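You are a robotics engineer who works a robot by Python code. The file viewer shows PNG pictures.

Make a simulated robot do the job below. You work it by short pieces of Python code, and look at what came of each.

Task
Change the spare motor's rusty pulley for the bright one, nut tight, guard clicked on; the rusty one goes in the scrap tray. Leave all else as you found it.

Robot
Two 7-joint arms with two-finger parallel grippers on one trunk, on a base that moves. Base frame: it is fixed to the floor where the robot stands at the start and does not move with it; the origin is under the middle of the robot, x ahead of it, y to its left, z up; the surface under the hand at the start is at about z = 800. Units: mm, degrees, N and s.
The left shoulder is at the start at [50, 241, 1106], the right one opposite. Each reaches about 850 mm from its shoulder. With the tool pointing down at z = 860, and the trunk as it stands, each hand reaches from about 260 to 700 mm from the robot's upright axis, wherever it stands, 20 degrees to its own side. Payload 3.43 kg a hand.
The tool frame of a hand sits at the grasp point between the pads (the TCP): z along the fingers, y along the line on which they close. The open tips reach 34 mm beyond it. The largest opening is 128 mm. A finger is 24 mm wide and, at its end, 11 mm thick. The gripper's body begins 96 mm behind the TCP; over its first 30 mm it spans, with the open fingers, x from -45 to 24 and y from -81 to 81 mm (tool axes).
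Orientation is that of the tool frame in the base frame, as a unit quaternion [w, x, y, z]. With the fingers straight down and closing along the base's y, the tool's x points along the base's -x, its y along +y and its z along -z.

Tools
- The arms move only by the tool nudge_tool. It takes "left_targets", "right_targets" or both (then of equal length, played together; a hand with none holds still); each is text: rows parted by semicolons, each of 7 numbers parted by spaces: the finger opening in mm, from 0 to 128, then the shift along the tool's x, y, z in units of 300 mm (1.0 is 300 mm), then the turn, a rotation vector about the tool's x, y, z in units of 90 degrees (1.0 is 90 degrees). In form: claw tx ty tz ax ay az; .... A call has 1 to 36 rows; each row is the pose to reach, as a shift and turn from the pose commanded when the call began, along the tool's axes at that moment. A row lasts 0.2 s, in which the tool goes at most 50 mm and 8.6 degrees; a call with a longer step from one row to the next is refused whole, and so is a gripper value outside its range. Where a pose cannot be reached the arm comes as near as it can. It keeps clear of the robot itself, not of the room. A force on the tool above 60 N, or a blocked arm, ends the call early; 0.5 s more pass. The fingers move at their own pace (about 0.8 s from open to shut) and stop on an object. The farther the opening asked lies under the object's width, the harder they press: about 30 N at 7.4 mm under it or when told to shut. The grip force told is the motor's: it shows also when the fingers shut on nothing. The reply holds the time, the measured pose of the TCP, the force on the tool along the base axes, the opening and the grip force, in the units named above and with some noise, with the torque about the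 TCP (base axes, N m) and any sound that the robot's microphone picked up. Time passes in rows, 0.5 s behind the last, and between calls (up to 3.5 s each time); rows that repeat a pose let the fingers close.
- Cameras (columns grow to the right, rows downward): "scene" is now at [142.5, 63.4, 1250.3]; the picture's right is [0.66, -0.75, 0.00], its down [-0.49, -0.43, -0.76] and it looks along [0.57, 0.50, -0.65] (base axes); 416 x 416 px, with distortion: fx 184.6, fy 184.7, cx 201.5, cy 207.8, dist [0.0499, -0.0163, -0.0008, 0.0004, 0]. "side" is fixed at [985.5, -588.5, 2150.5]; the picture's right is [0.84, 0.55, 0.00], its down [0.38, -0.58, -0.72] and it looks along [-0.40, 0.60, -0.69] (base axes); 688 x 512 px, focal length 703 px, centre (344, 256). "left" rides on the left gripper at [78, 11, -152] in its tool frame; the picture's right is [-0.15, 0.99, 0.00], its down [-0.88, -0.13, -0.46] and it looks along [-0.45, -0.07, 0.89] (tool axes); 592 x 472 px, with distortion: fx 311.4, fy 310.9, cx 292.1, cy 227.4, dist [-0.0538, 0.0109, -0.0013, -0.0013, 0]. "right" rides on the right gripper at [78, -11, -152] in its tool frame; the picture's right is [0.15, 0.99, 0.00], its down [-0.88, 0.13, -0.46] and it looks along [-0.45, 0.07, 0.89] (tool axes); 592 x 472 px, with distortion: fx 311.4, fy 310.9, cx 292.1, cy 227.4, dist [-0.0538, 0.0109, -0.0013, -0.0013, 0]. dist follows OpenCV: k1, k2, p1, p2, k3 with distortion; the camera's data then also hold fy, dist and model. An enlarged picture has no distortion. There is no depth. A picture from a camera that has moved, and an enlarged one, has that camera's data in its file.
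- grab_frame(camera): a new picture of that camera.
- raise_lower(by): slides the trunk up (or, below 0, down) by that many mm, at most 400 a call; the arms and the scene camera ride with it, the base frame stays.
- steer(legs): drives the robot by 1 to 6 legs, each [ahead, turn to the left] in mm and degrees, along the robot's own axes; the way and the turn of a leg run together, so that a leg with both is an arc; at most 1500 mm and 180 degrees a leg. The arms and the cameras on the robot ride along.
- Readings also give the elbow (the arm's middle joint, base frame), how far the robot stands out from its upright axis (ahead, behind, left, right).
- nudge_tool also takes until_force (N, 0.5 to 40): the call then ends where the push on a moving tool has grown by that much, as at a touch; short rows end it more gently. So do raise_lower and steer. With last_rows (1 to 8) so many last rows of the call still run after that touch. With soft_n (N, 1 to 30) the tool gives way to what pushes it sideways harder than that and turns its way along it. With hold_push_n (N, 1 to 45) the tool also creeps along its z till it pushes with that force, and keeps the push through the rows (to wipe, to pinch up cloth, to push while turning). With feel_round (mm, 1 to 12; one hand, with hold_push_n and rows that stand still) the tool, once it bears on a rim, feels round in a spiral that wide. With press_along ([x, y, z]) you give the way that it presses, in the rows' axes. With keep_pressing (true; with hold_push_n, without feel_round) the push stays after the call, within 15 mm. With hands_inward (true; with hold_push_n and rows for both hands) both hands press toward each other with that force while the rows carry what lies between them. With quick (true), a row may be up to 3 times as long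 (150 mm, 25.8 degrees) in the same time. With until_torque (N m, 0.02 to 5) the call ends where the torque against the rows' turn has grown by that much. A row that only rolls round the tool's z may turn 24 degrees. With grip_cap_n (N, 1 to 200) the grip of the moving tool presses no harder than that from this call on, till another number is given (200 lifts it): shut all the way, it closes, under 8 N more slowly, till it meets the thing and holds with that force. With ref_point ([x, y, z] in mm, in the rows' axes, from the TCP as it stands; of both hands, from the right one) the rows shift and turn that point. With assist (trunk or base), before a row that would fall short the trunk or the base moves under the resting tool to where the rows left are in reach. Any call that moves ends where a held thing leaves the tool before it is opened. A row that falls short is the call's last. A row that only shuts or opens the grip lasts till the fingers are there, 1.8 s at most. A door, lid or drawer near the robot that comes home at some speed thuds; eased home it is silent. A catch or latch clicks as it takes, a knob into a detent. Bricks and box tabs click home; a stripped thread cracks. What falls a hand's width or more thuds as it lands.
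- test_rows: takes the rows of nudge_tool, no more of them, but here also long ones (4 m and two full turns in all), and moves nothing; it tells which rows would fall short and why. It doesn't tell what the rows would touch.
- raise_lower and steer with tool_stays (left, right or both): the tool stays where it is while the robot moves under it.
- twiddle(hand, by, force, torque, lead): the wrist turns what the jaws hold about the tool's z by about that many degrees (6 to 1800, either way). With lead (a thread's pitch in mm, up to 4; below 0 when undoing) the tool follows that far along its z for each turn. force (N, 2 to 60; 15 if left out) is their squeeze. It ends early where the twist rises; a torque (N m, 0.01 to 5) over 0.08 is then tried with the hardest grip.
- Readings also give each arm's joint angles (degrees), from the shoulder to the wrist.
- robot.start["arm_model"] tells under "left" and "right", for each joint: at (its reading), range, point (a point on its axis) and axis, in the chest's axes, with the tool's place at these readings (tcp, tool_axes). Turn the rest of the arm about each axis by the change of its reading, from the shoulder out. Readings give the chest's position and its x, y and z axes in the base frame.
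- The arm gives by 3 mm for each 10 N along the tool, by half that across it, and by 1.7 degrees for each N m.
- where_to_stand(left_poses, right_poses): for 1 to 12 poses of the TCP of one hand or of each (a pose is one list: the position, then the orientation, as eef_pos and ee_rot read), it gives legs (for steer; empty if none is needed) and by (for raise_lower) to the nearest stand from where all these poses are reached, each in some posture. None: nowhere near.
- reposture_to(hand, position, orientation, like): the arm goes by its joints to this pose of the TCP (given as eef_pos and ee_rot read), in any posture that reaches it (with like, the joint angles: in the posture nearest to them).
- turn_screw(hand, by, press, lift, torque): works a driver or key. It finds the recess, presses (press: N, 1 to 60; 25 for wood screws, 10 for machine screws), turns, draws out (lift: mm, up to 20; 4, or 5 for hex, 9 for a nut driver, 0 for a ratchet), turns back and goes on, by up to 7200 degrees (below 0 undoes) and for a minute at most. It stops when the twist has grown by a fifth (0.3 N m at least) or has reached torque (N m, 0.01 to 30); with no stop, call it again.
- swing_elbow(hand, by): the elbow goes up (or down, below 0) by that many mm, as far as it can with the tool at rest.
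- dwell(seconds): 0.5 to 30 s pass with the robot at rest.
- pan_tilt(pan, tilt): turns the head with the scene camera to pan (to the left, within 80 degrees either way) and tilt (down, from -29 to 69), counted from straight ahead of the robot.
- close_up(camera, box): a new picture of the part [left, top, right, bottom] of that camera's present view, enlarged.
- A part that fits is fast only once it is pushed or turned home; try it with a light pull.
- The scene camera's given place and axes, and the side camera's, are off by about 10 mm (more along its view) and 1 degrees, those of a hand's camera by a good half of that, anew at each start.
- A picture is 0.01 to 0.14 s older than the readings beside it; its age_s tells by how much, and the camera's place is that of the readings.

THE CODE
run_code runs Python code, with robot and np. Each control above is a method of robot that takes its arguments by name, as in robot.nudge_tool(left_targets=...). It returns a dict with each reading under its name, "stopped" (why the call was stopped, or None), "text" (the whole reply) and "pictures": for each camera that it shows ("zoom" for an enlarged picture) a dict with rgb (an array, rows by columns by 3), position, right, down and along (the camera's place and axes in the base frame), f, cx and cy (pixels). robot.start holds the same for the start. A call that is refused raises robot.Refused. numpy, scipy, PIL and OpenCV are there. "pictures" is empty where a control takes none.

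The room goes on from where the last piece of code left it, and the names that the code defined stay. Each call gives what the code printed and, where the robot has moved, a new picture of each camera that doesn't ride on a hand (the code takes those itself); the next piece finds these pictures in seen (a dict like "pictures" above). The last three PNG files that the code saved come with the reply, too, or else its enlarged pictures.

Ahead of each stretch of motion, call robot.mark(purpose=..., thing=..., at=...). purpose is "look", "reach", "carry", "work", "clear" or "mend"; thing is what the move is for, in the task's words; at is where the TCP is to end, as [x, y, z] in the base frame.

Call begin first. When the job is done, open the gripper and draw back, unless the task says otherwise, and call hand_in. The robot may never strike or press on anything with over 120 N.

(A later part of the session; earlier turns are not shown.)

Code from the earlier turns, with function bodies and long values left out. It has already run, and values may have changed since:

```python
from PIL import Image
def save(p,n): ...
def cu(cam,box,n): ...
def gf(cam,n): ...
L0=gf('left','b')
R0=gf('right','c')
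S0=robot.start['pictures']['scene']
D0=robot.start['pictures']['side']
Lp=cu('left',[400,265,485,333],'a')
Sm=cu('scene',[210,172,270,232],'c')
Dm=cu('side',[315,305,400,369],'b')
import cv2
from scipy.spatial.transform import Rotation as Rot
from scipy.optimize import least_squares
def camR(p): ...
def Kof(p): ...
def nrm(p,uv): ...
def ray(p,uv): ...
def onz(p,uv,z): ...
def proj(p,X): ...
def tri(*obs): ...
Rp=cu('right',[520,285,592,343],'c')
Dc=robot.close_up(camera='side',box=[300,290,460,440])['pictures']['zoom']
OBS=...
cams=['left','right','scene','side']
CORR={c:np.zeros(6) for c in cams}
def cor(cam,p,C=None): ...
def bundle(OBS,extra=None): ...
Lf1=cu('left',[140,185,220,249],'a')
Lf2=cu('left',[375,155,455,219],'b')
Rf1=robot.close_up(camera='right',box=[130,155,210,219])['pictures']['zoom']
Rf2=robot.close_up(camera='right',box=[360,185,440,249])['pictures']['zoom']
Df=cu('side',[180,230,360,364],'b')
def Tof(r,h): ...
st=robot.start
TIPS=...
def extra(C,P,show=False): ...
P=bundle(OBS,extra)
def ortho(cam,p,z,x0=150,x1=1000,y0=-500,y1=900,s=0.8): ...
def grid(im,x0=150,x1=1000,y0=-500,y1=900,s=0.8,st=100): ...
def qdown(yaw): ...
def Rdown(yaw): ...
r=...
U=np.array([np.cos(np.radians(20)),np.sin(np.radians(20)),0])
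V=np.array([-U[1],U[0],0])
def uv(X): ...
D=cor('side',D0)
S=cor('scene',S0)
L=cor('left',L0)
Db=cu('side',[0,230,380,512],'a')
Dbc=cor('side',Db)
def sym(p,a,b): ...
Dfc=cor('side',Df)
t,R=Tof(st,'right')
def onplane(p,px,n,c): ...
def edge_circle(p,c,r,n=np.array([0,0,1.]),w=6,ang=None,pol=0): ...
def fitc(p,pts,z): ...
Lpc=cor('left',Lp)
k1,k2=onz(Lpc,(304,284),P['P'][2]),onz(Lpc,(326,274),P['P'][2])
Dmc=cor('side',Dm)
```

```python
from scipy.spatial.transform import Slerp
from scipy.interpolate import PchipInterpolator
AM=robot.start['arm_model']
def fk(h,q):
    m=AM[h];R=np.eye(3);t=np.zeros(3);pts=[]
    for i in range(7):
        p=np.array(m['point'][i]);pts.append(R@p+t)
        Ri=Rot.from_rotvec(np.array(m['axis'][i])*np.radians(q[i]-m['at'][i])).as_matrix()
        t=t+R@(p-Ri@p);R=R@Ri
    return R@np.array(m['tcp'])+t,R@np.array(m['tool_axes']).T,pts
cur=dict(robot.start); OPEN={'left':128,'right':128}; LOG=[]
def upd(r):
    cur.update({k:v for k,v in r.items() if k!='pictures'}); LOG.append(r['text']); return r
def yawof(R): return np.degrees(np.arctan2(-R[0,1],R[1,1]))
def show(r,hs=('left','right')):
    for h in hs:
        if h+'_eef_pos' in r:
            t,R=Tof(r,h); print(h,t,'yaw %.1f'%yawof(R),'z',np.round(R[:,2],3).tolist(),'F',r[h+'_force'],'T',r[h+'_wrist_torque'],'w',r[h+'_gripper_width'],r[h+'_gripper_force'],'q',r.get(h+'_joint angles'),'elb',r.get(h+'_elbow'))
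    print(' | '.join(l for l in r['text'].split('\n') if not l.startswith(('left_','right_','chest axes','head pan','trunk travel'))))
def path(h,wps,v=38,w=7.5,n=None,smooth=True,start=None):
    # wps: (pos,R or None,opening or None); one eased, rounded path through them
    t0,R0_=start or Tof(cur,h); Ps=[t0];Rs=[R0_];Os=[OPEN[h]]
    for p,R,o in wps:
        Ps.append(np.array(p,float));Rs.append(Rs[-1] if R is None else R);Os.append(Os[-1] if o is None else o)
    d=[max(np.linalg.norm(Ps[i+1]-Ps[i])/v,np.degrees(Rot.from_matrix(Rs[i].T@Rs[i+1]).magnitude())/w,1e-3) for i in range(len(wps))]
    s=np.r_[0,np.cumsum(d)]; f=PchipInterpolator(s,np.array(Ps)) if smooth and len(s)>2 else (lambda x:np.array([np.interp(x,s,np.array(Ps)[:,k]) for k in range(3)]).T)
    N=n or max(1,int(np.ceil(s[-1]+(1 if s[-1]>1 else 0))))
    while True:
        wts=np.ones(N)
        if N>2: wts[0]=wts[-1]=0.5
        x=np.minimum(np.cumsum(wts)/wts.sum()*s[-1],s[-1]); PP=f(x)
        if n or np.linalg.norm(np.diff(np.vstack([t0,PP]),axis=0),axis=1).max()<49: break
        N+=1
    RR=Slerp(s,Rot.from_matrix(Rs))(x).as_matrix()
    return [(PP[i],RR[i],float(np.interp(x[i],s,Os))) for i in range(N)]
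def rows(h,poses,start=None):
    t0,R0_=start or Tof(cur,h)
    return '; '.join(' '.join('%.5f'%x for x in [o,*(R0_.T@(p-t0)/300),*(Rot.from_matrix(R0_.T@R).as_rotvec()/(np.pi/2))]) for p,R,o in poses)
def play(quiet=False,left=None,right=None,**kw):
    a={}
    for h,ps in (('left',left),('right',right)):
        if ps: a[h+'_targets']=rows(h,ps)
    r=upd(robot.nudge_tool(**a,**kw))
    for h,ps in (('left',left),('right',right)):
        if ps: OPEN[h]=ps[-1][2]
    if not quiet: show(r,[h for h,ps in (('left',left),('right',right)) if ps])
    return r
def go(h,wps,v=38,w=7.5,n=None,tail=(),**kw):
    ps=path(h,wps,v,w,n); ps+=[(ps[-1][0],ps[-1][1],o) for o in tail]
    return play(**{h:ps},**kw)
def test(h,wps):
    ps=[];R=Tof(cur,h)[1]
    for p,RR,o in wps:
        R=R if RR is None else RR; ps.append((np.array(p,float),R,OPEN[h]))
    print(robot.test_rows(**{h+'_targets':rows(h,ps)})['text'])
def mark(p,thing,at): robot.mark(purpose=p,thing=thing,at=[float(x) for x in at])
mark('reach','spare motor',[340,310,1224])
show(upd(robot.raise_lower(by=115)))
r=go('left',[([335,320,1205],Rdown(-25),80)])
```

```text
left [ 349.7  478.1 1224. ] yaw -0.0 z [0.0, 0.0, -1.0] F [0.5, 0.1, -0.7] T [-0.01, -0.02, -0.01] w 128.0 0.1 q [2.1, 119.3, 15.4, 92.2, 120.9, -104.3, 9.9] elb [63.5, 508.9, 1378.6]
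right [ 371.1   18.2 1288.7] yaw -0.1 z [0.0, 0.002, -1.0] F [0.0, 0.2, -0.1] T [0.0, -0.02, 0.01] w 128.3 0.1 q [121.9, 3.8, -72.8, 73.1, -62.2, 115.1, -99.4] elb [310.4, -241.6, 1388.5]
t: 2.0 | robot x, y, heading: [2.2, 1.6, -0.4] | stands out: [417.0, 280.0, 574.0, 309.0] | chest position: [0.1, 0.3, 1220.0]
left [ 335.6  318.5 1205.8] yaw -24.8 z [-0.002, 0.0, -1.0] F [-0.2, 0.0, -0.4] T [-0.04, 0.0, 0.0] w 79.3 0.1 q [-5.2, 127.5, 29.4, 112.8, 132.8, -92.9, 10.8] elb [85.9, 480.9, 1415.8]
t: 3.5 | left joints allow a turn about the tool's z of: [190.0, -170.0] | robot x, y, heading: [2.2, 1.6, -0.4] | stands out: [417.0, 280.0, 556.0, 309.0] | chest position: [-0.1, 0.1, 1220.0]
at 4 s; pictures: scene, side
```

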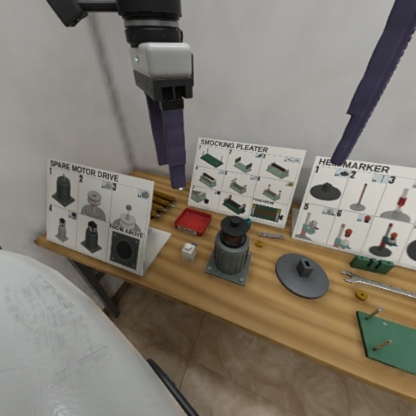

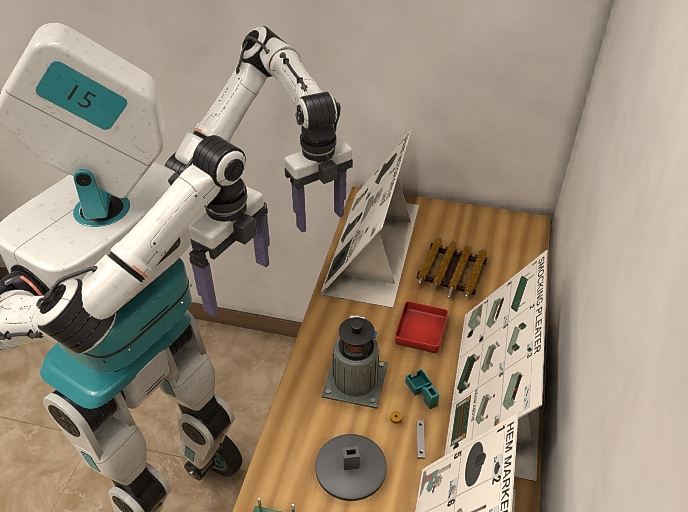

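```python
SZ={'left':(592,472),'right':(592,472),'scene':(416,416),'side':(688,512)}
def zoomat(cam,X,k=6,base=None):
    base=base or robot.grab_frame(camera=cam)['pictures'][cam]
    u=proj(cor(cam,base),X)[0];W,H=SZ[cam];w,h=W/k,H/k
    if not(0<u[0]<W and 0<u[1]<H): return None
    l=min(max(u[0]-w/2,0),W-w);t=min(max(u[1]-h/2,0),H-h)
    return robot.close_up(camera=cam,box=[int(l),int(t),int(l+w),int(t+h)])['pictures']['zoom']
def patch(q,X,half=12,s=10,e1=np.array([1.,0,0]),e2=np.array([0,1.,0])):
    n=int(2*half*s);a=half-(np.arange(n)+.5)/s
    A,B=np.meshgrid(a,a,indexing='ij');W=X+A.reshape(-1,1)*e1+B.reshape(-1,1)*e2
    Xc=(W-q['position'])@camR(q)
    u=(proj(q,W) if 'dist' in q else np.c_[Xc[:,0]/Xc[:,2]*q['f']+q['cx'],Xc[:,1]/Xc[:,2]*q.get('fy',q['f'])+q['cy']]).astype(np.float32)
    return cv2.remap(q['rgb'],u[:,0].reshape(n,n),u[:,1].reshape(n,n),cv2.INTER_CUBIC)
def blob(im,s=10,tol=22):
    g=cv2.GaussianBlur(im,(0,0),1.5).astype(float);n=len(g);c=np.median(g[n//2-4:n//2+4,n//2-4:n//2+4].reshape(-1,3),0)
    m=(np.linalg.norm(g-c,axis=2)<tol).astype(np.uint8);_,lab=cv2.connectedComponents(m);m=(lab==lab[n//2,n//2])
    ys,xs=np.nonzero(m);return np.array([n/2-ys.mean()-.5,n/2-xs.mean()-.5,0])/s,m
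P['D']=P['A']+P['C']-P['B']
def survey(cs,names,fn='a'):
    out={};rowsim=[]
    for c in cs:
        base=robot.grab_frame(camera=c)['pictures'][c];ims=[]
        for n in names:
            p=zoomat(c,P[n],base=base)
            if p is None: ims.append(np.zeros((240,240,3),np.uint8));continue
            q=cor(c,p);im=patch(q,P[n]);d,m=blob(im,tol=45 if n in 'YP' else 24)
            out[c,n]=(c,p,tuple(proj(q,P[n]+d)[0]))
            cn,_=cv2.findContours(m.astype(np.uint8),cv2.RETR_EXTERNAL,cv2.CHAIN_APPROX_NONE);cv2.drawContours(im,cn,-1,(255,0,0),1)
            cv2.putText(im,'%s %s %.1f %.1f a%.0f'%(c,n,d[0],d[1],m.sum()/100),(2,14),0,.5,(0,255,255),1);ims.append(im)
        rowsim.append(np.hstack(ims))
    Image.fromarray(np.vstack(rowsim)).save(fn+'.png');return out
L1=gf('left','b');R1=gf('right','c')
sv=survey(['left','right','scene'],['A','B','C','D','Y','P'])
print([robot.grab_frame(camera='left')['pictures']['left']['position'] for i in range(4)])
print(robot.grab_frame(camera='left').keys())
```

```text
[array([ 271.3,  362. , 1359.6]), array([ 271.3,  362. , 1359.6]), array([ 271.3,  362. , 1359.6]), array([ 271.3,  362. , 1359.6])]
dict_keys(['stopped', 'text', 'taken', 'pictures'])
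at 4 s; pictures: b.png, c.png, a.png
```

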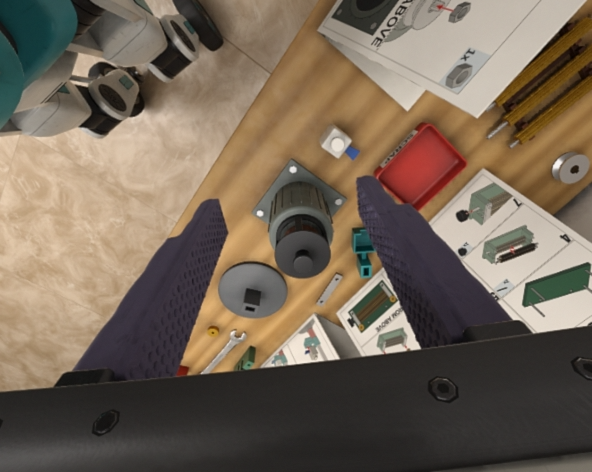

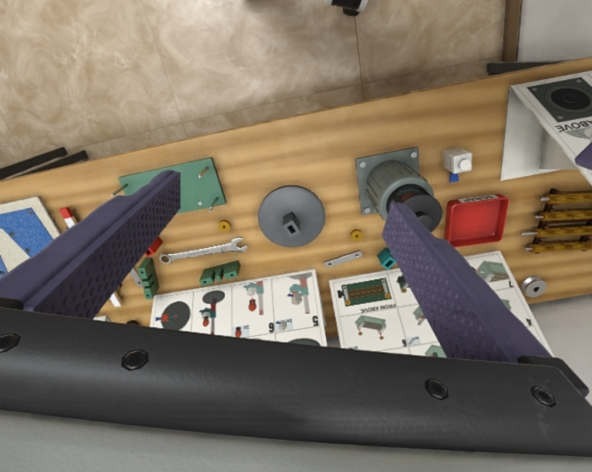

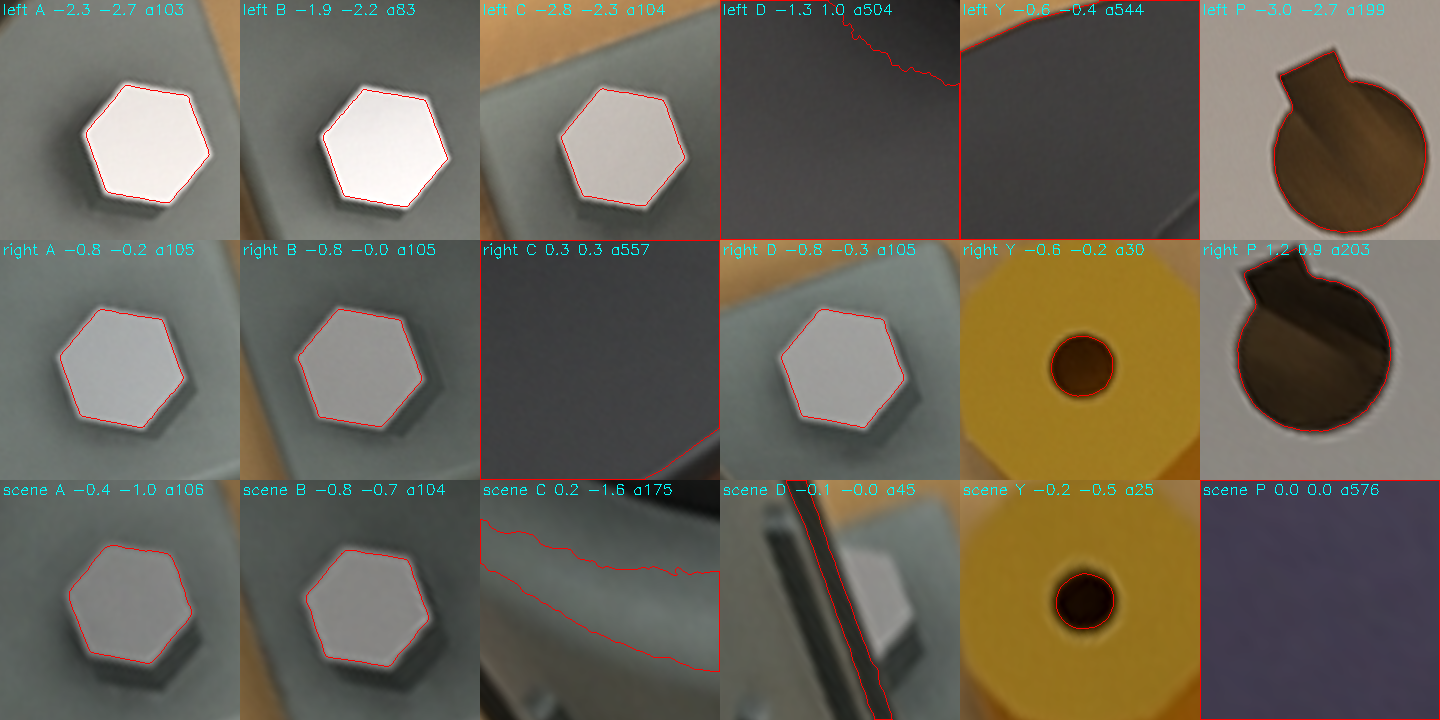

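```python
def addobs(sv,c,n,d=None):
    _,p,u=sv[c,n]
    if d is not None: u=tuple(proj(cor(c,p),P[n]+np.array([*d,0]))[0])
    OBS.setdefault(n,[]).append((c,p,u))
for c,n,d in [('left','A',None),('left','B',(-2.8,-2.5)),('left','C',None),('left','P',(-3.7,-3.05)),('right','A',None),('right','B',None),('right','D',None),('right','Y',None),('right','P',(.6,.6)),('scene','A',None),('scene','B',None),('scene','Y',None)]: addobs(sv,c,n,d)
OBS['D'].append(('side',Dc,(319,376)))
Lk1=zoomat('left',P['knob']-[0,0,20],k=4); st1=dict(cur)
goal=150*U+120*V; d=goal[:2]-np.array([2.2,1.6]); a=np.degrees(np.arctan2(d[1],d[0]))
print(goal,a,np.linalg.norm(d))
mark('reach','guard',[470,190,1289])
r=upd(robot.steer(legs=[[0,float(a+0.4)],[float(np.linalg.norm(d)),0],[0,float(2-a)]]))
show(r)
L2=gf('left','b');R2=gf('right','c')
sv=survey(['left','right','scene'],['A','B','C','D','Y','P'])
```

```text
[ 99.91 164.07   0.  ] 58.97617449126125 189.58580608995797
left [ 424.6  490.8 1206.6] yaw -23.1 z [-0.0, -0.002, -1.0] F [-0.6, 0.1, -0.2] T [-0.02, -0.01, 0.01] w 79.3 0.1 q [-5.2, 127.4, 29.3, 112.7, 132.8, -92.9, 10.8] elb [169.3, 648.5, 1411.6]
right [ 469.5  191.6 1288.5] yaw 1.6 z [-0.0, 0.002, -1.0] F [0.0, -0.3, -0.6] T [-0.03, -0.02, -0.02] w 128.3 0.1 q [121.9, 3.8, -72.7, 73.0, -62.3, 115.2, -99.5] elb [416.5, -72.3, 1390.8]
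t: 10.3 | robot x, y, heading: [99.7, 161.6, 1.6] | stands out: [417.0, 280.0, 557.0, 309.0] | chest position: [96.0, 163.7, 1220.0]
at 10 s; pictures: scene, side, b.png, c.png, a.png
```

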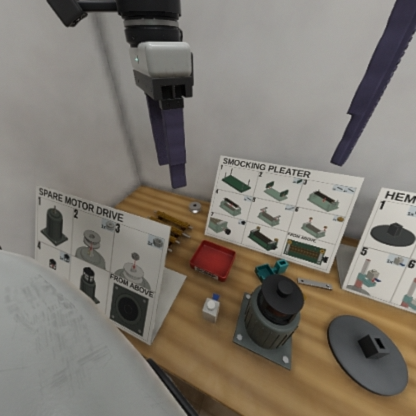

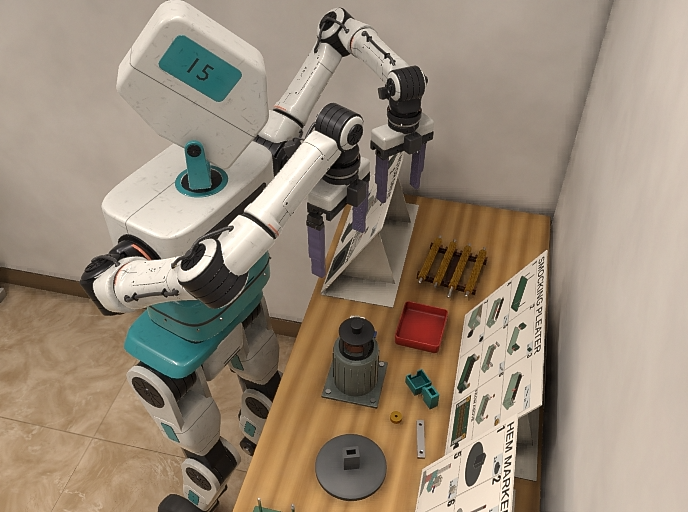

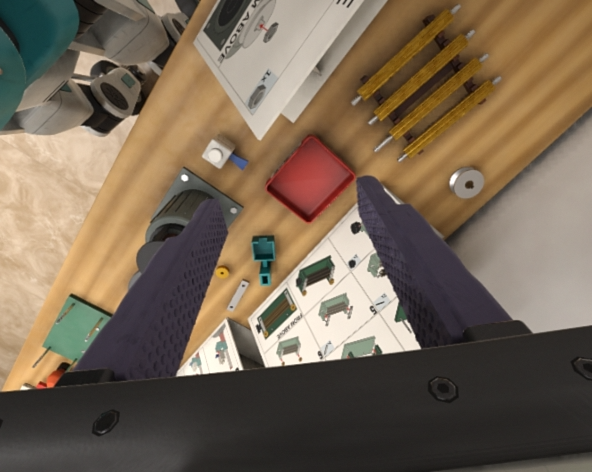

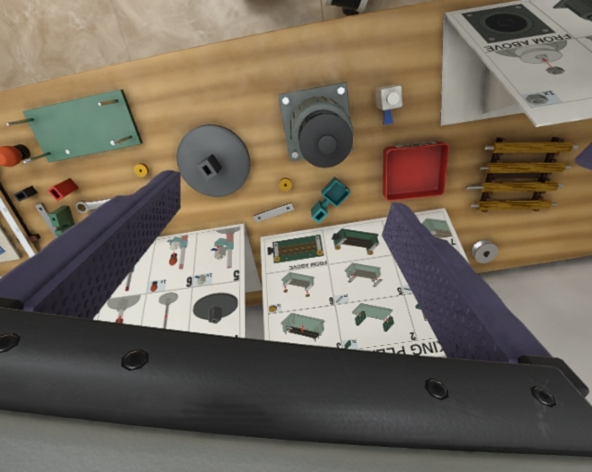

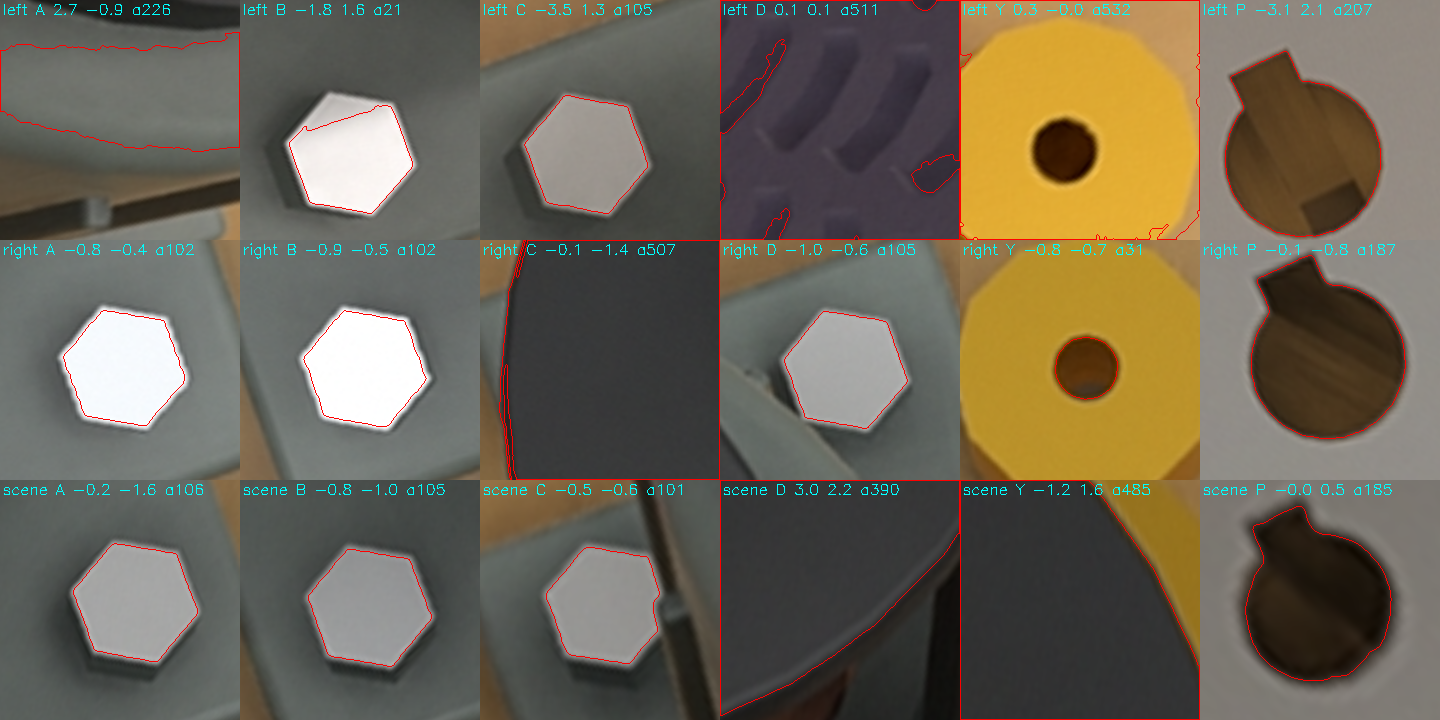

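```python
for c,n,d in [('left','B',(-3.3,0.9)),('left','C',None),('left','Y',(-3.05,1.55)),('left','P',(-3.9,1.7)),('right','A',None),('right','B',None),('right','D',None),('right','Y',None),('right','P',(-.1,-.85)),('scene','A',None),('scene','B',None),('scene','C',(-.5,-.8)),('scene','P',(-.55,.2))]: addobs(sv,c,n,d)
SIG={'left':[4,4,10,.4,.4,.4],'right':[4,4,10,.4,.4,.4],'scene':[7,7,18,.7,.7,.7],'side':[7,7,18,.7,.7,.7]}
def vkey(c,p): return (c,)+tuple(np.round(p['position'],1))
def bundle2(verbose=True):
    names=list(OBS); views=sorted({vkey(c,p) for n in names for c,p,u in OBS[n] if c!='side'})
    ob=[(cams.index(c),views.index(vkey(c,p)) if c!='side' else -1,j,np.array(p['position'],float),camR(p),nrm(p,u)[0]) for j,n in enumerate(names) for c,p,u in OBS[n]]
    nN=len(names);nV=len(views)
    def f(x,det=False):
        C=x[:24].reshape(4,6);X=x[24:24+3*nN].reshape(-1,3);Vv=np.vstack([x[24+3*nN:-3].reshape(-1,6),np.zeros(6)]);tp=x[-3:]
        r=[(C/np.array([SIG[c] for c in cams])).ravel(),(Vv[:-1]/[.35,.35,.35,.07,.07,.07]).ravel(),(tp-[11.7,64.5,33.7])/[.4,1.5,.6]];e=[]
        for ci,vi,j,o,R,d in ob:
            c=C[ci]+Vv[vi];dd=R@Rot.from_rotvec(np.radians(c[3:])).apply(d);dd/=np.linalg.norm(dd);v=X[j]-o-R@c[:3]
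            e.append(v-dd*(v@dd));r.append(e[-1]/(0.1+0.0003*np.linalg.norm(v)))
        Cd={c:C[i] for i,c in enumerate(cams)}
        for c,p,u,sx,y in TIPS:
            t,R=Tof(st,c);o,d=ray(cor(c,p,Cd),u);v=t+R@np.array([sx*tp[0],y/64*tp[1],tp[2]])-o;r.append((v-d*(v@d))/0.4)
        Pn=dict(zip(names,X));r.append(np.array([Pn[k][2]-Pn['B'][2] for k in 'ACD'])/0.1)
        return e if det else np.concatenate(r)
    s=least_squares(f,np.r_[np.concatenate([CORR[c] for c in cams]),np.ravel([P[n] for n in names]),np.zeros(6*nV),11.7,64.5,33.7],x_scale='jac',max_nfev=8)
    sd=np.sqrt(np.diag(np.linalg.pinv(s.jac.T@s.jac)))
    for i,c in enumerate(cams): CORR[c]=s.x[6*i:6*i+6];print(c,CORR[c],sd[6*i:6*i+6])
    for j,n in enumerate(names): P[n]=s.x[24+3*j:27+3*j];print(n,P[n],sd[24+3*j:27+3*j])
    global VC;VC=dict(zip(views,s.x[24+3*nN:-3].reshape(-1,6)))
    if verbose:
        for k in VC: print(k[0],np.array(k[1:]),VC[k])
    print('cost',s.cost,'tips',s.x[-3:],'maxres',np.linalg.norm(f(s.x,True),axis=1).max())
bundle2()
M=(P['A']+P['B']+P['C']+P['D'])/4;print('motor axis',M,np.linalg.norm(P['A']-P['B']))
Rk=zoomat('right',P['knob']-[0,0,20],k=5);save(Rk,'a')
Sk=zoomat('scene',P['knob']-[0,0,30],k=6);save(Sk,'b');save(Lk1,'c')
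for c,p in [('right',Rk),('scene',Sk),('left',Lk1),('side',Dm)]:
    q=cor(c,p)
    for z in (976,980):
        print(c,z,fitc(q,edge_circle(q,np.array([M[0],M[1],978]),38.3,w=12),z))
```

```text
left [-0.97 -4.7  10.03 -0.24  0.29  0.55] [0.49 0.58 2.37 0.13 0.12 0.09]
right [ 1.94 -0.26  2.46  0.31  0.29 -0.12] [0.48 0.6  2.37 0.14 0.11 0.09]
scene [-9.02  8.61 15.85  0.62 -0.41  0.03] [1.32 1.58 1.95 0.13 0.13 0.12]
side [-0.38  1.59  0.4   0.04  0.14 -0.36] [6.12 5.63 6.65 0.21 0.21 0.23]
A [443.14 181.63 815.92] [1.15 0.66 2.14]
B [407.25 279.66 815.94] [1.11 0.67 2.14]
C [505.43 315.48 815.95] [1.15 0.68 2.15]
Y [606.79 209.28 817.26] [1.25 0.75 2.31]
P [686.61 708.52 824.36] [1.62 1.49 2.93]
cap [400.88 364.93 863.04] [1.04 0.62 2.18]
knob [ 473.97  248.75 1003.99] [1.31 0.76 2.16]
D [541.12 217.4  815.94] [1.22 0.73 2.14]
left [ 271.3  362.  1359.6] [ 0.28 -0.13  0.08  0.06  0.1   0.03]
left [ 274.7  489.4 1262.4] [ 0.02 -0.22 -0.3   0.07 -0.01 -0.08]
left [ 356.6  534.5 1358.9] [-0.1   0.42  0.26 -0.15 -0.05  0.03]
right [ 294.3    7.8 1443. ] [ 0.02  0.02  0.13  0.01 -0.03 -0.04]
right [ 295.2    8.5 1327.4] [-0.16 -0.18 -0.22  0.05 -0.03  0.01]
right [ 391.8  178.3 1441.5] [ 0.14  0.08  0.02 -0.03  0.06  0.  ]
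scene [ 142.5   63.3 1364.4] [-0.04  0.01  0.01 -0.01  0.    0.03]
scene [ 142.5   63.4 1250.3] [ 0.05  0.05 -0.03 -0.01  0.01 -0.04]
scene [ 237.9  230.2 1364.5] [-0.04 -0.04  0.02  0.03 -0.01  0.01]
cost 25.952817736189832 tips [11.85 66.65 33.54] maxres 0.47402580047637505
motor axis [474.24 248.54 815.94] 104.38613970173634
right 976 (array([475.35, 248.61,  39.31]), np.float64(0.16716438532984768))
right 980 (array([474.63, 248.02,  38.97]), np.float64(0.1662502130251866))
scene 976 (array([478.14, 248.36,  39.54]), np.float64(0.11305190890587369))
scene 980 (array([475.54, 248.28,  39.12]), np.float64(0.11200358855525394))
left 976 (array([478.04, 244.97,  39.63]), np.float64(0.11322356628664565))
left 980 (array([475.82, 246.21,  39.21]), np.float64(0.11222661991386218))
side 976 (array([471.19, 253.32,  38.96]), np.float64(0.18496758975992478))
side 980 (array([472.95, 250.44,  38.82]), np.float64(0.18423842666452472))
at 10 s; pictures: a.png, b.png, c.png
```

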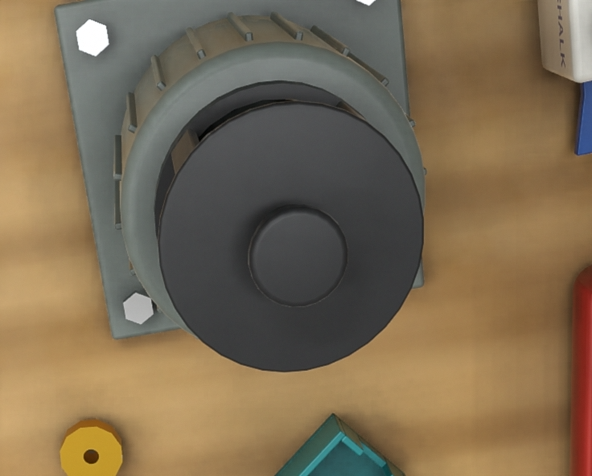

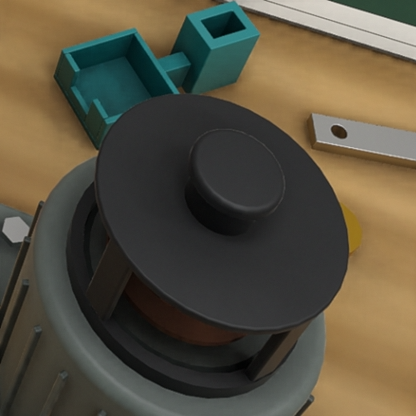

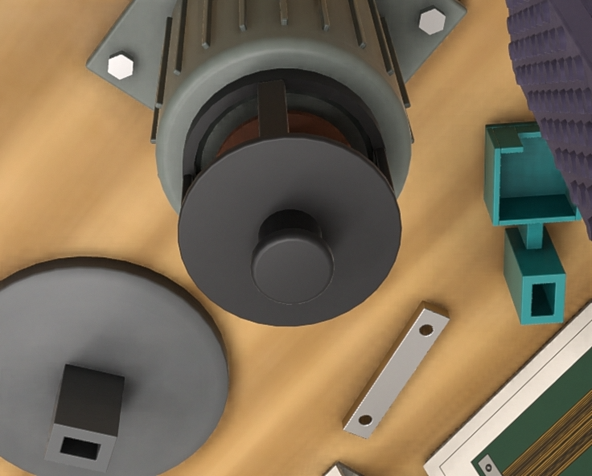

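```python
q=cor('side',Dm)
def zon(q,px,r,c=None):
    c=M if c is None else c
    o,d=ray(q,px);a=d[:2]@d[:2];b=2*d[:2]@(o-c)[:2];cc=(o-c)[:2]@(o-c)[:2]-r*r
    return o+d*(-b-np.sqrt(b*b-4*a*cc))/(2*a)
print('ring bottom',zon(q,(335,445),39),'ring top',zon(q,(335,424),39),'pulley low',zon(q,(335,386),27),'pulley top lower edge',zon(q,(335,336),27))
mark('reach','guard',[M[0],M[1],1024])
r=go('right',[([M[0],M[1],1100],Rdown(20),55),([M[0],M[1],1024],None,46)])
R3=gf('right','b');Rk3=zoomat('right',[M[0],M[1],995],k=3);save(Rk3,'c')
Dk3=zoomat('side',[M[0],M[1],990],k=6);save(Dk3,'a')
q=cor('right',Rk3)
for z in (982,984,986): print(z,fitc(q,edge_circle(q,np.array([M[0],M[1],983.5]),38.8,w=12),z))
```

```text
ring bottom [495.57 215.9  928.78] ring top [495.43 215.81 937.95] pulley low [488.93 225.89 939.14] pulley top lower edge [488.6  225.68 960.62]
right [ 473.4  247.9 1025.2] yaw 20.1 z [0.0, 0.0, -1.0] F [-1.1, 0.2, -0.6] T [-0.02, 0.0, -0.01] w 44.8 0.2 q [103.1, 0.3, -96.3, 90.7, -76.9, 83.8, -109.5] elb [457.4, -46.7, 1291.1]
t: 12.8 | right joints allow a turn about the tool's z of: [290.0, -60.0] | robot x, y, heading: [99.7, 161.6, 1.5] | stands out: [426.0, 280.0, 557.0, 292.0] | chest position: [97.5, 162.6, 1219.6]
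982 (array([475.45, 246.66,  39.2 ]), np.float64(0.16489764566545162))
984 (array([474.71, 246.33,  38.79]), np.float64(0.16308338427339208))
986 (array([473.98, 246.  ,  38.39]), np.float64(0.16126673311029904))
at 13 s; pictures: scene, side, b.png, c.png, a.png
```

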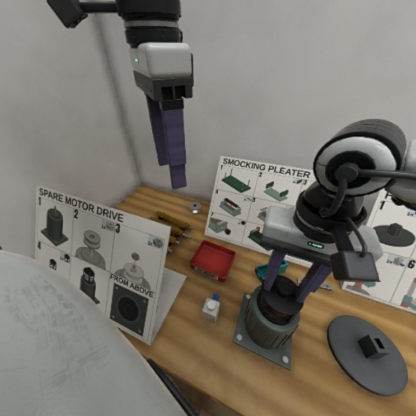

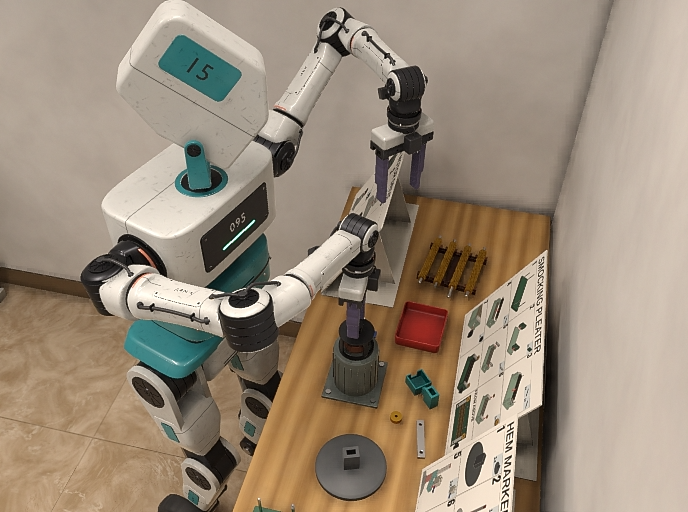

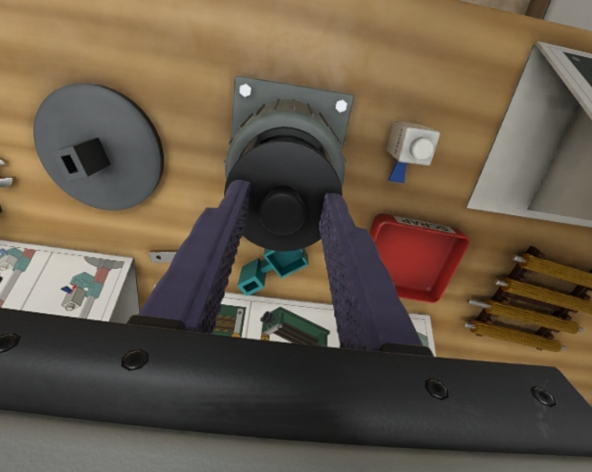

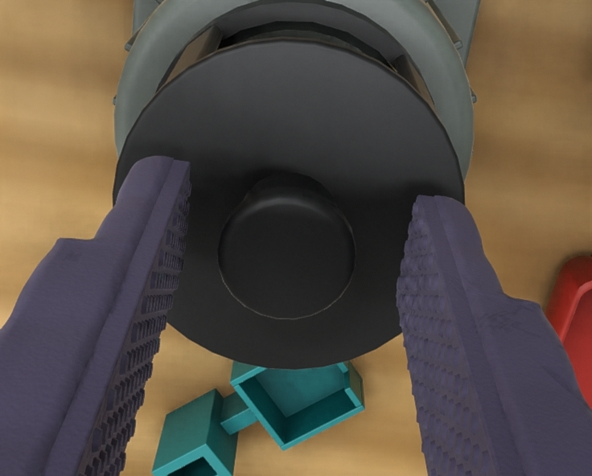

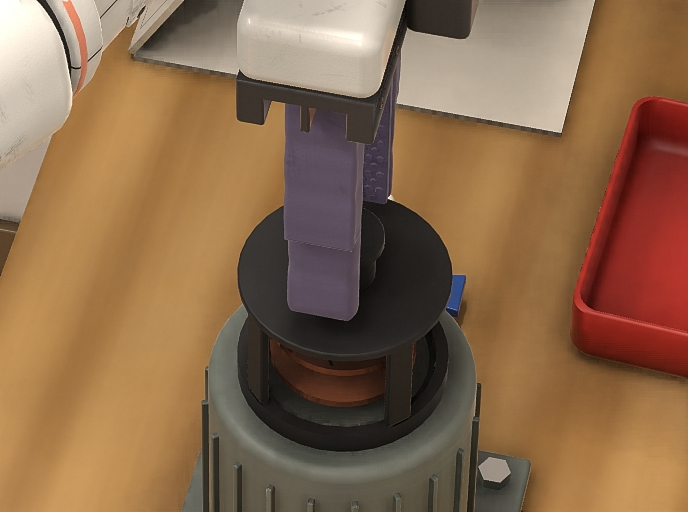

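```python
def intool(h,p,px,z=33.5,state=None):
    t,R=Tof(state or cur,h);o,d=ray(cor(h,p),px);ot=R.T@(o-t);dt=R.T@d;return ot+dt*(z-ot[2])/dt[2]
print(intool('right',Rk3,(189,163)),intool('right',Rk3,(416,195)))
t,R=Tof(cur,'left')
La=zoomat('left',t+R@[0,-40,33]);Lb=zoomat('left',t+R@[0,40,33])
Image.fromarray(np.hstack([La['rgb'],Lb['rgb']])).save('b.png')
sv=survey(['right'],['A','B'])
for h,p in [('right',Rk3),('left',La)]:
    t,R=Tof(cur,h);print(R.T@(p['position']-t))
print(intool('right',Rk3,(287,253),1025.2-1003))
```

```text
[ 11.34 -24.08  33.5 ] [11.44 23.51 33.5 ]
[  76.31   -9.71 -151.6 ]
[  79.65   13.11 -152.36]
[-0.7  -1.77 22.2 ]
at 13 s; pictures: b.png, a.png
```

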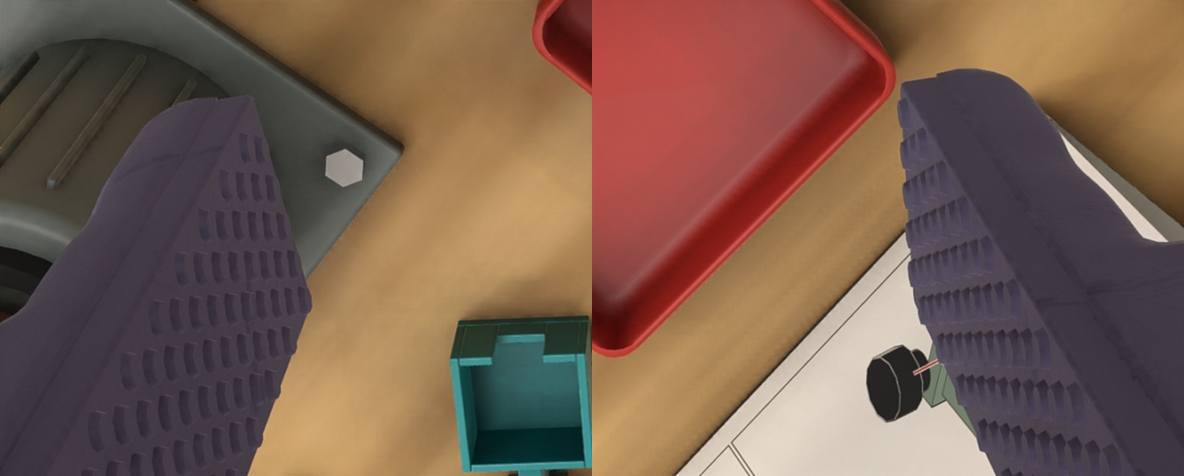

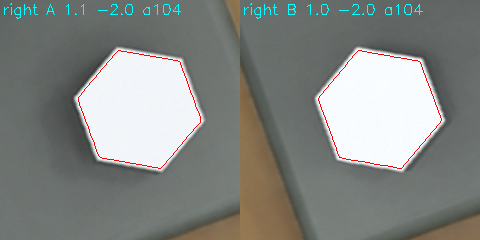

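```python
t,R=Tof(cur,'right');g=t+R@np.array([-0.5,-1.5,2.0])
mark('reach','guard',g)
r=play(right=[(g,R,38),(g,R,0),(g,R,0)])
G0=Tof(cur,'right');Gpic=zoomat('right',[M[0],M[1],975],k=2.5);Gst=dict(cur);GpicD=zoomat('side',[M[0],M[1],960]);GpicS=zoomat('scene',[M[0],M[1],960])
mark('work','guard',g+[0,0,20])
r=go('right',[(G0[0]+[0,0,20],None,0)],v=5,until_force=38)
save(zoomat('side',[M[0],M[1],970]),'a');save(zoomat('right',[M[0],M[1],975],k=2.5),'b')
```

```text
right [ 474.9  246.  1024.6] yaw 20.1 z [0.0, -0.002, -1.0] F [-0.6, -1.7, 5.1] T [-0.07, -0.02, 0.0] w 26.2 30.1 q [104.0, 0.4, -97.2, 90.7, -76.2, 83.0, -109.9] elb [454.0, -51.6, 1293.8]
t: 13.6 | right joints allow a turn about the tool's z of: [290.0, -60.0] | robot x, y, heading: [99.7, 161.6, 1.5] | stands out: [426.0, 280.0, 556.0, 293.0] | chest position: [97.2, 162.3, 1219.4]
right [ 475.5  247.1 1043.1] yaw 20.1 z [0.0, 0.0, -1.0] F [-0.4, 0.2, 0.3] T [0.0, 0.02, -0.01] w 26.2 30.0 q [105.5, 0.6, -95.5, 90.1, -74.6, 84.8, -110.4] elb [453.4, -50.7, 1298.7]
t: 15.1 | right joints allow a turn about the tool's z of: [290.0, -60.0] | robot x, y, heading: [99.7, 161.6, 1.5] | stands out: [427.0, 280.0, 557.0, 293.0] | chest position: [97.5, 162.5, 1219.4] | heard: pop
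at 15 s; pictures: scene, side, a.png, b.png
```

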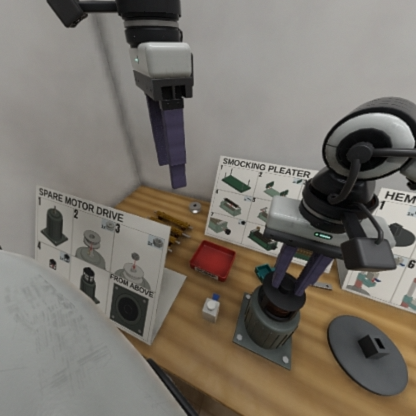

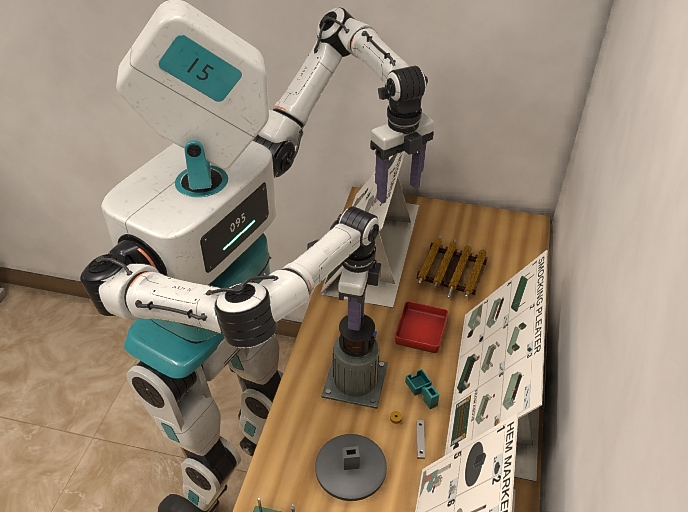

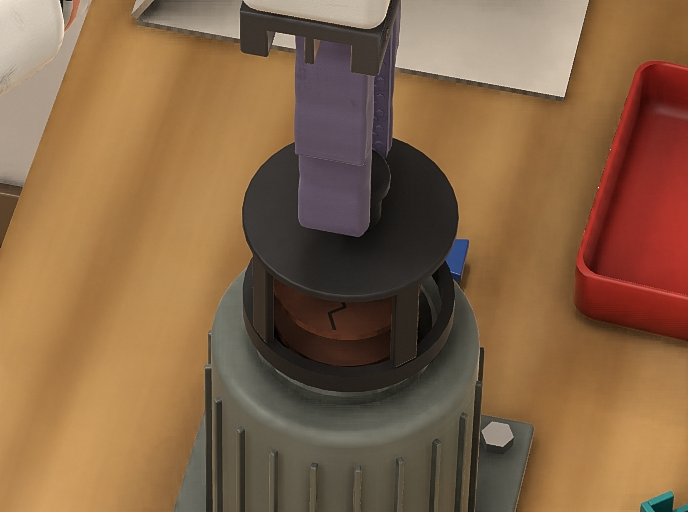

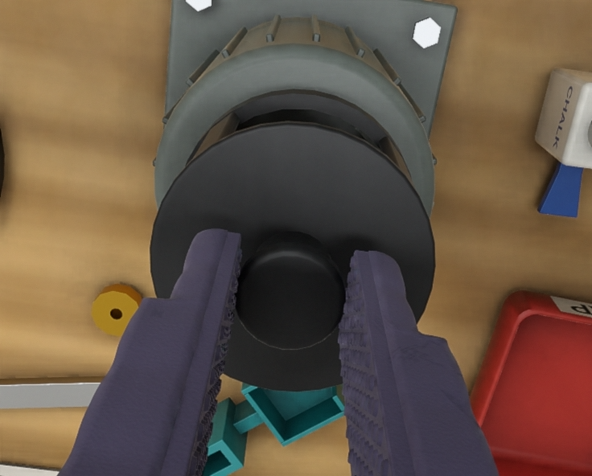

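```python
GP=438*U-95*V;print(GP)
t,R=Tof(cur,'right')
mark('carry','guard',[GP[0],GP[1],900])
ps=path('right',[(t+[0,0,42],None,0),(t+[0,0,58],None,0),([GP[0]+3,GP[1]+20,1075],None,0),([GP[0],GP[1],1000],None,0),([GP[0],GP[1],912],None,0)],v=32)
r=play(right=ps)
r=go('right',[([GP[0],GP[1],890],None,0)],v=3,until_force=3)
Dn=zoomat('side',[M[0],M[1],970]);Sn=zoomat('scene',[M[0],M[1],970]);save(Dn,'a');save(Sn,'b');gf('right','c');
```

```text
[444.08  60.53   0.  ]
right [442.1  59.9 912.5] yaw 20.1 z [0.0, 0.0, -1.0] F [0.5, 0.4, 0.0] T [0.02, -0.01, 0.02] w 26.2 29.8 q [92.3, 34.7, -107.0, 122.9, -97.2, 75.8, -109.6] elb [426.8, -226.7, 1223.7]
t: 18.4 | right joints allow a turn about the tool's z of: [280.0, -60.0] | robot x, y, heading: [99.7, 161.6, 1.5] | stands out: [390.0, 280.0, 556.0, 467.0] | chest position: [97.2, 163.1, 1220.2]
right [442.9  61.6 904.5] yaw 20.1 z [0.0, 0.0, -1.0] F [-0.9, 0.5, -1.0] T [-0.04, -0.02, 0.01] w 26.2 29.9 q [91.4, 34.4, -107.5, 122.3, -98.2, 75.3, -109.6] elb [425.0, -231.2, 1221.6]
t: 19.8 | right joints allow a turn about the tool's z of: [280.0, -60.0] | robot x, y, heading: [99.7, 161.6, 1.5] | stands out: [390.0, 280.0, 556.0, 465.0] | chest position: [97.1, 163.1, 1220.1] | stopped in row 5 (right hand): the force on the tool changed by as much as was asked; the commanded pose now lies on the row's line, as far along as the tool got
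at 20 s; pictures: scene, side, a.png, b.png, c.png
```

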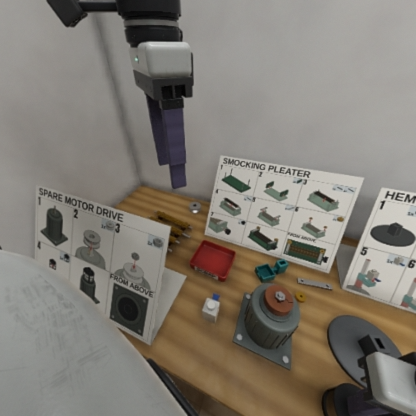

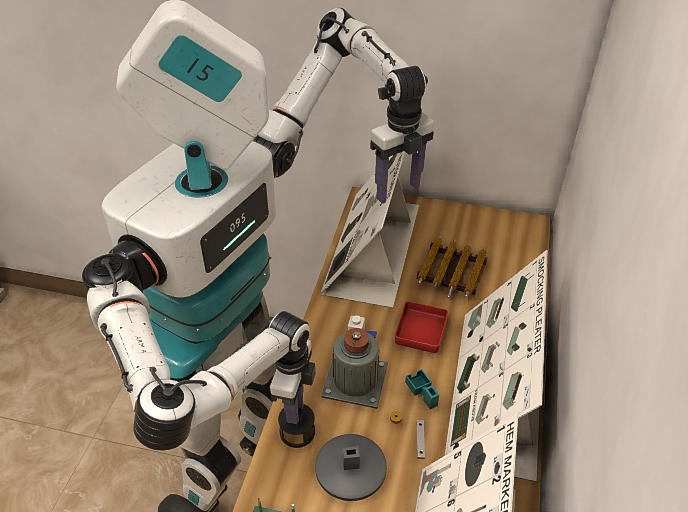

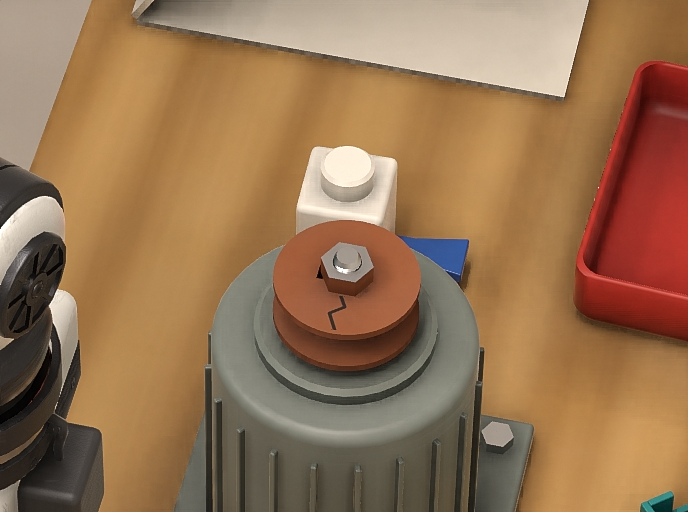

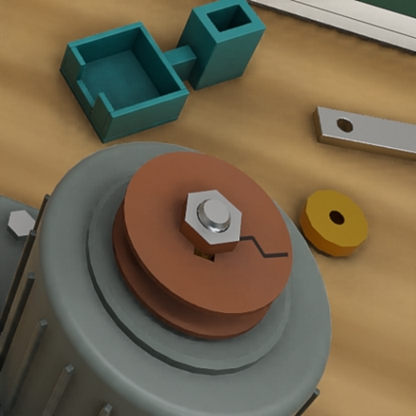

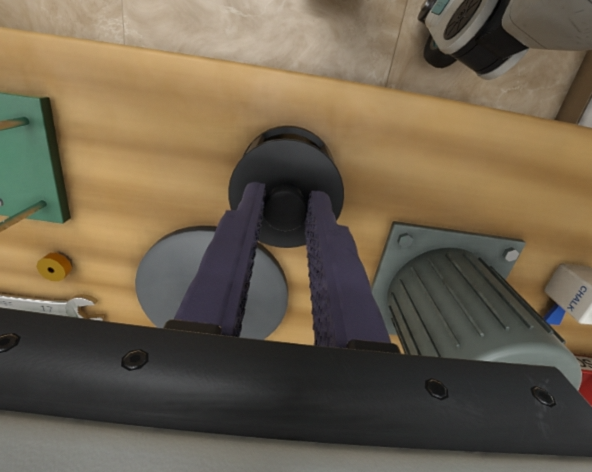

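```python
Dnc=cor('side',Dn);Snc=cor('scene',Sn)
X=onz(Dnc,(563,99),805);Sf=zoomat('scene',X);Lf=zoomat('left',X)
Dg=zoomat('side',[443,61,830])
Image.fromarray(np.hstack([cv2.resize(Sf['rgb'],(476,476)),Lf['rgb']])).save('a.png');save(Dg,'b')
print('stud top',tri((Dnc,(347,255)),(Snc,(214.5,212))))
hexS=[(187,193),(218,190),(242,211),(239,239),(211,243),(184,219)];hexD=[(335,243),(363,245.5),(374,265),(358,281),(331,277),(321,258)]
for z in (969,971,973):
  for q,hx in ((Snc,hexS),(Dnc,hexD)):
    X=np.array([onz(q,u,z) for u in hx]);c=X.mean(0);d=X-c
    print(z,c,np.hypot(d[:,0],d[:,1]).mean()*1.732,np.degrees(np.angle(np.exp(6j*np.arctan2(d[:,1],d[:,0])).sum()))/6)
for z in (961,963,965):
  for q in (Snc,Dnc): print(z,fitc(q,edge_circle(q,np.array([M[0],M[1],963.]),27,w=4),z))
Image.fromarray(np.hstack([patch(q,np.array([M[0],M[1],963.]),half=30) for q in (Snc,Dnc)])).save('c.png')
```

```text
stud top (array([473.63, 248.55, 971.47]), array([0.36, 0.36]))
969 [473.55 248.05 969.  ] 17.17859970959647 20.375938023246515
969 [474.35 248.08 969.  ] 16.789468901045392 25.614280588623668
971 [472.3  248.01 971.  ] 17.087845652527474 20.375938023246647
971 [475.22 246.66 971.  ] 16.761014005193466 25.614280588623345
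973 [471.04 247.97 973.  ] 16.99709159545848 20.375938023246565
973 [476.08 245.24 973.  ] 16.73255910934156 25.614280588623586
961 (array([473.77, 248.19,  27.08]), np.float64(0.18950776028204075))
961 (array([474.2 , 248.37,  27.  ]), np.float64(0.1329814817613233))
963 (array([472.54, 248.16,  26.94]), np.float64(0.18864448501496867))
963 (array([475.06, 246.96,  26.96]), np.float64(0.13275383843958188))
965 (array([471.32, 248.12,  26.8 ]), np.float64(0.18778285846064868))
965 (array([475.92, 245.55,  26.91]), np.float64(0.13252619880779903))
at 20 s; pictures: a.png, b.png, c.png
```

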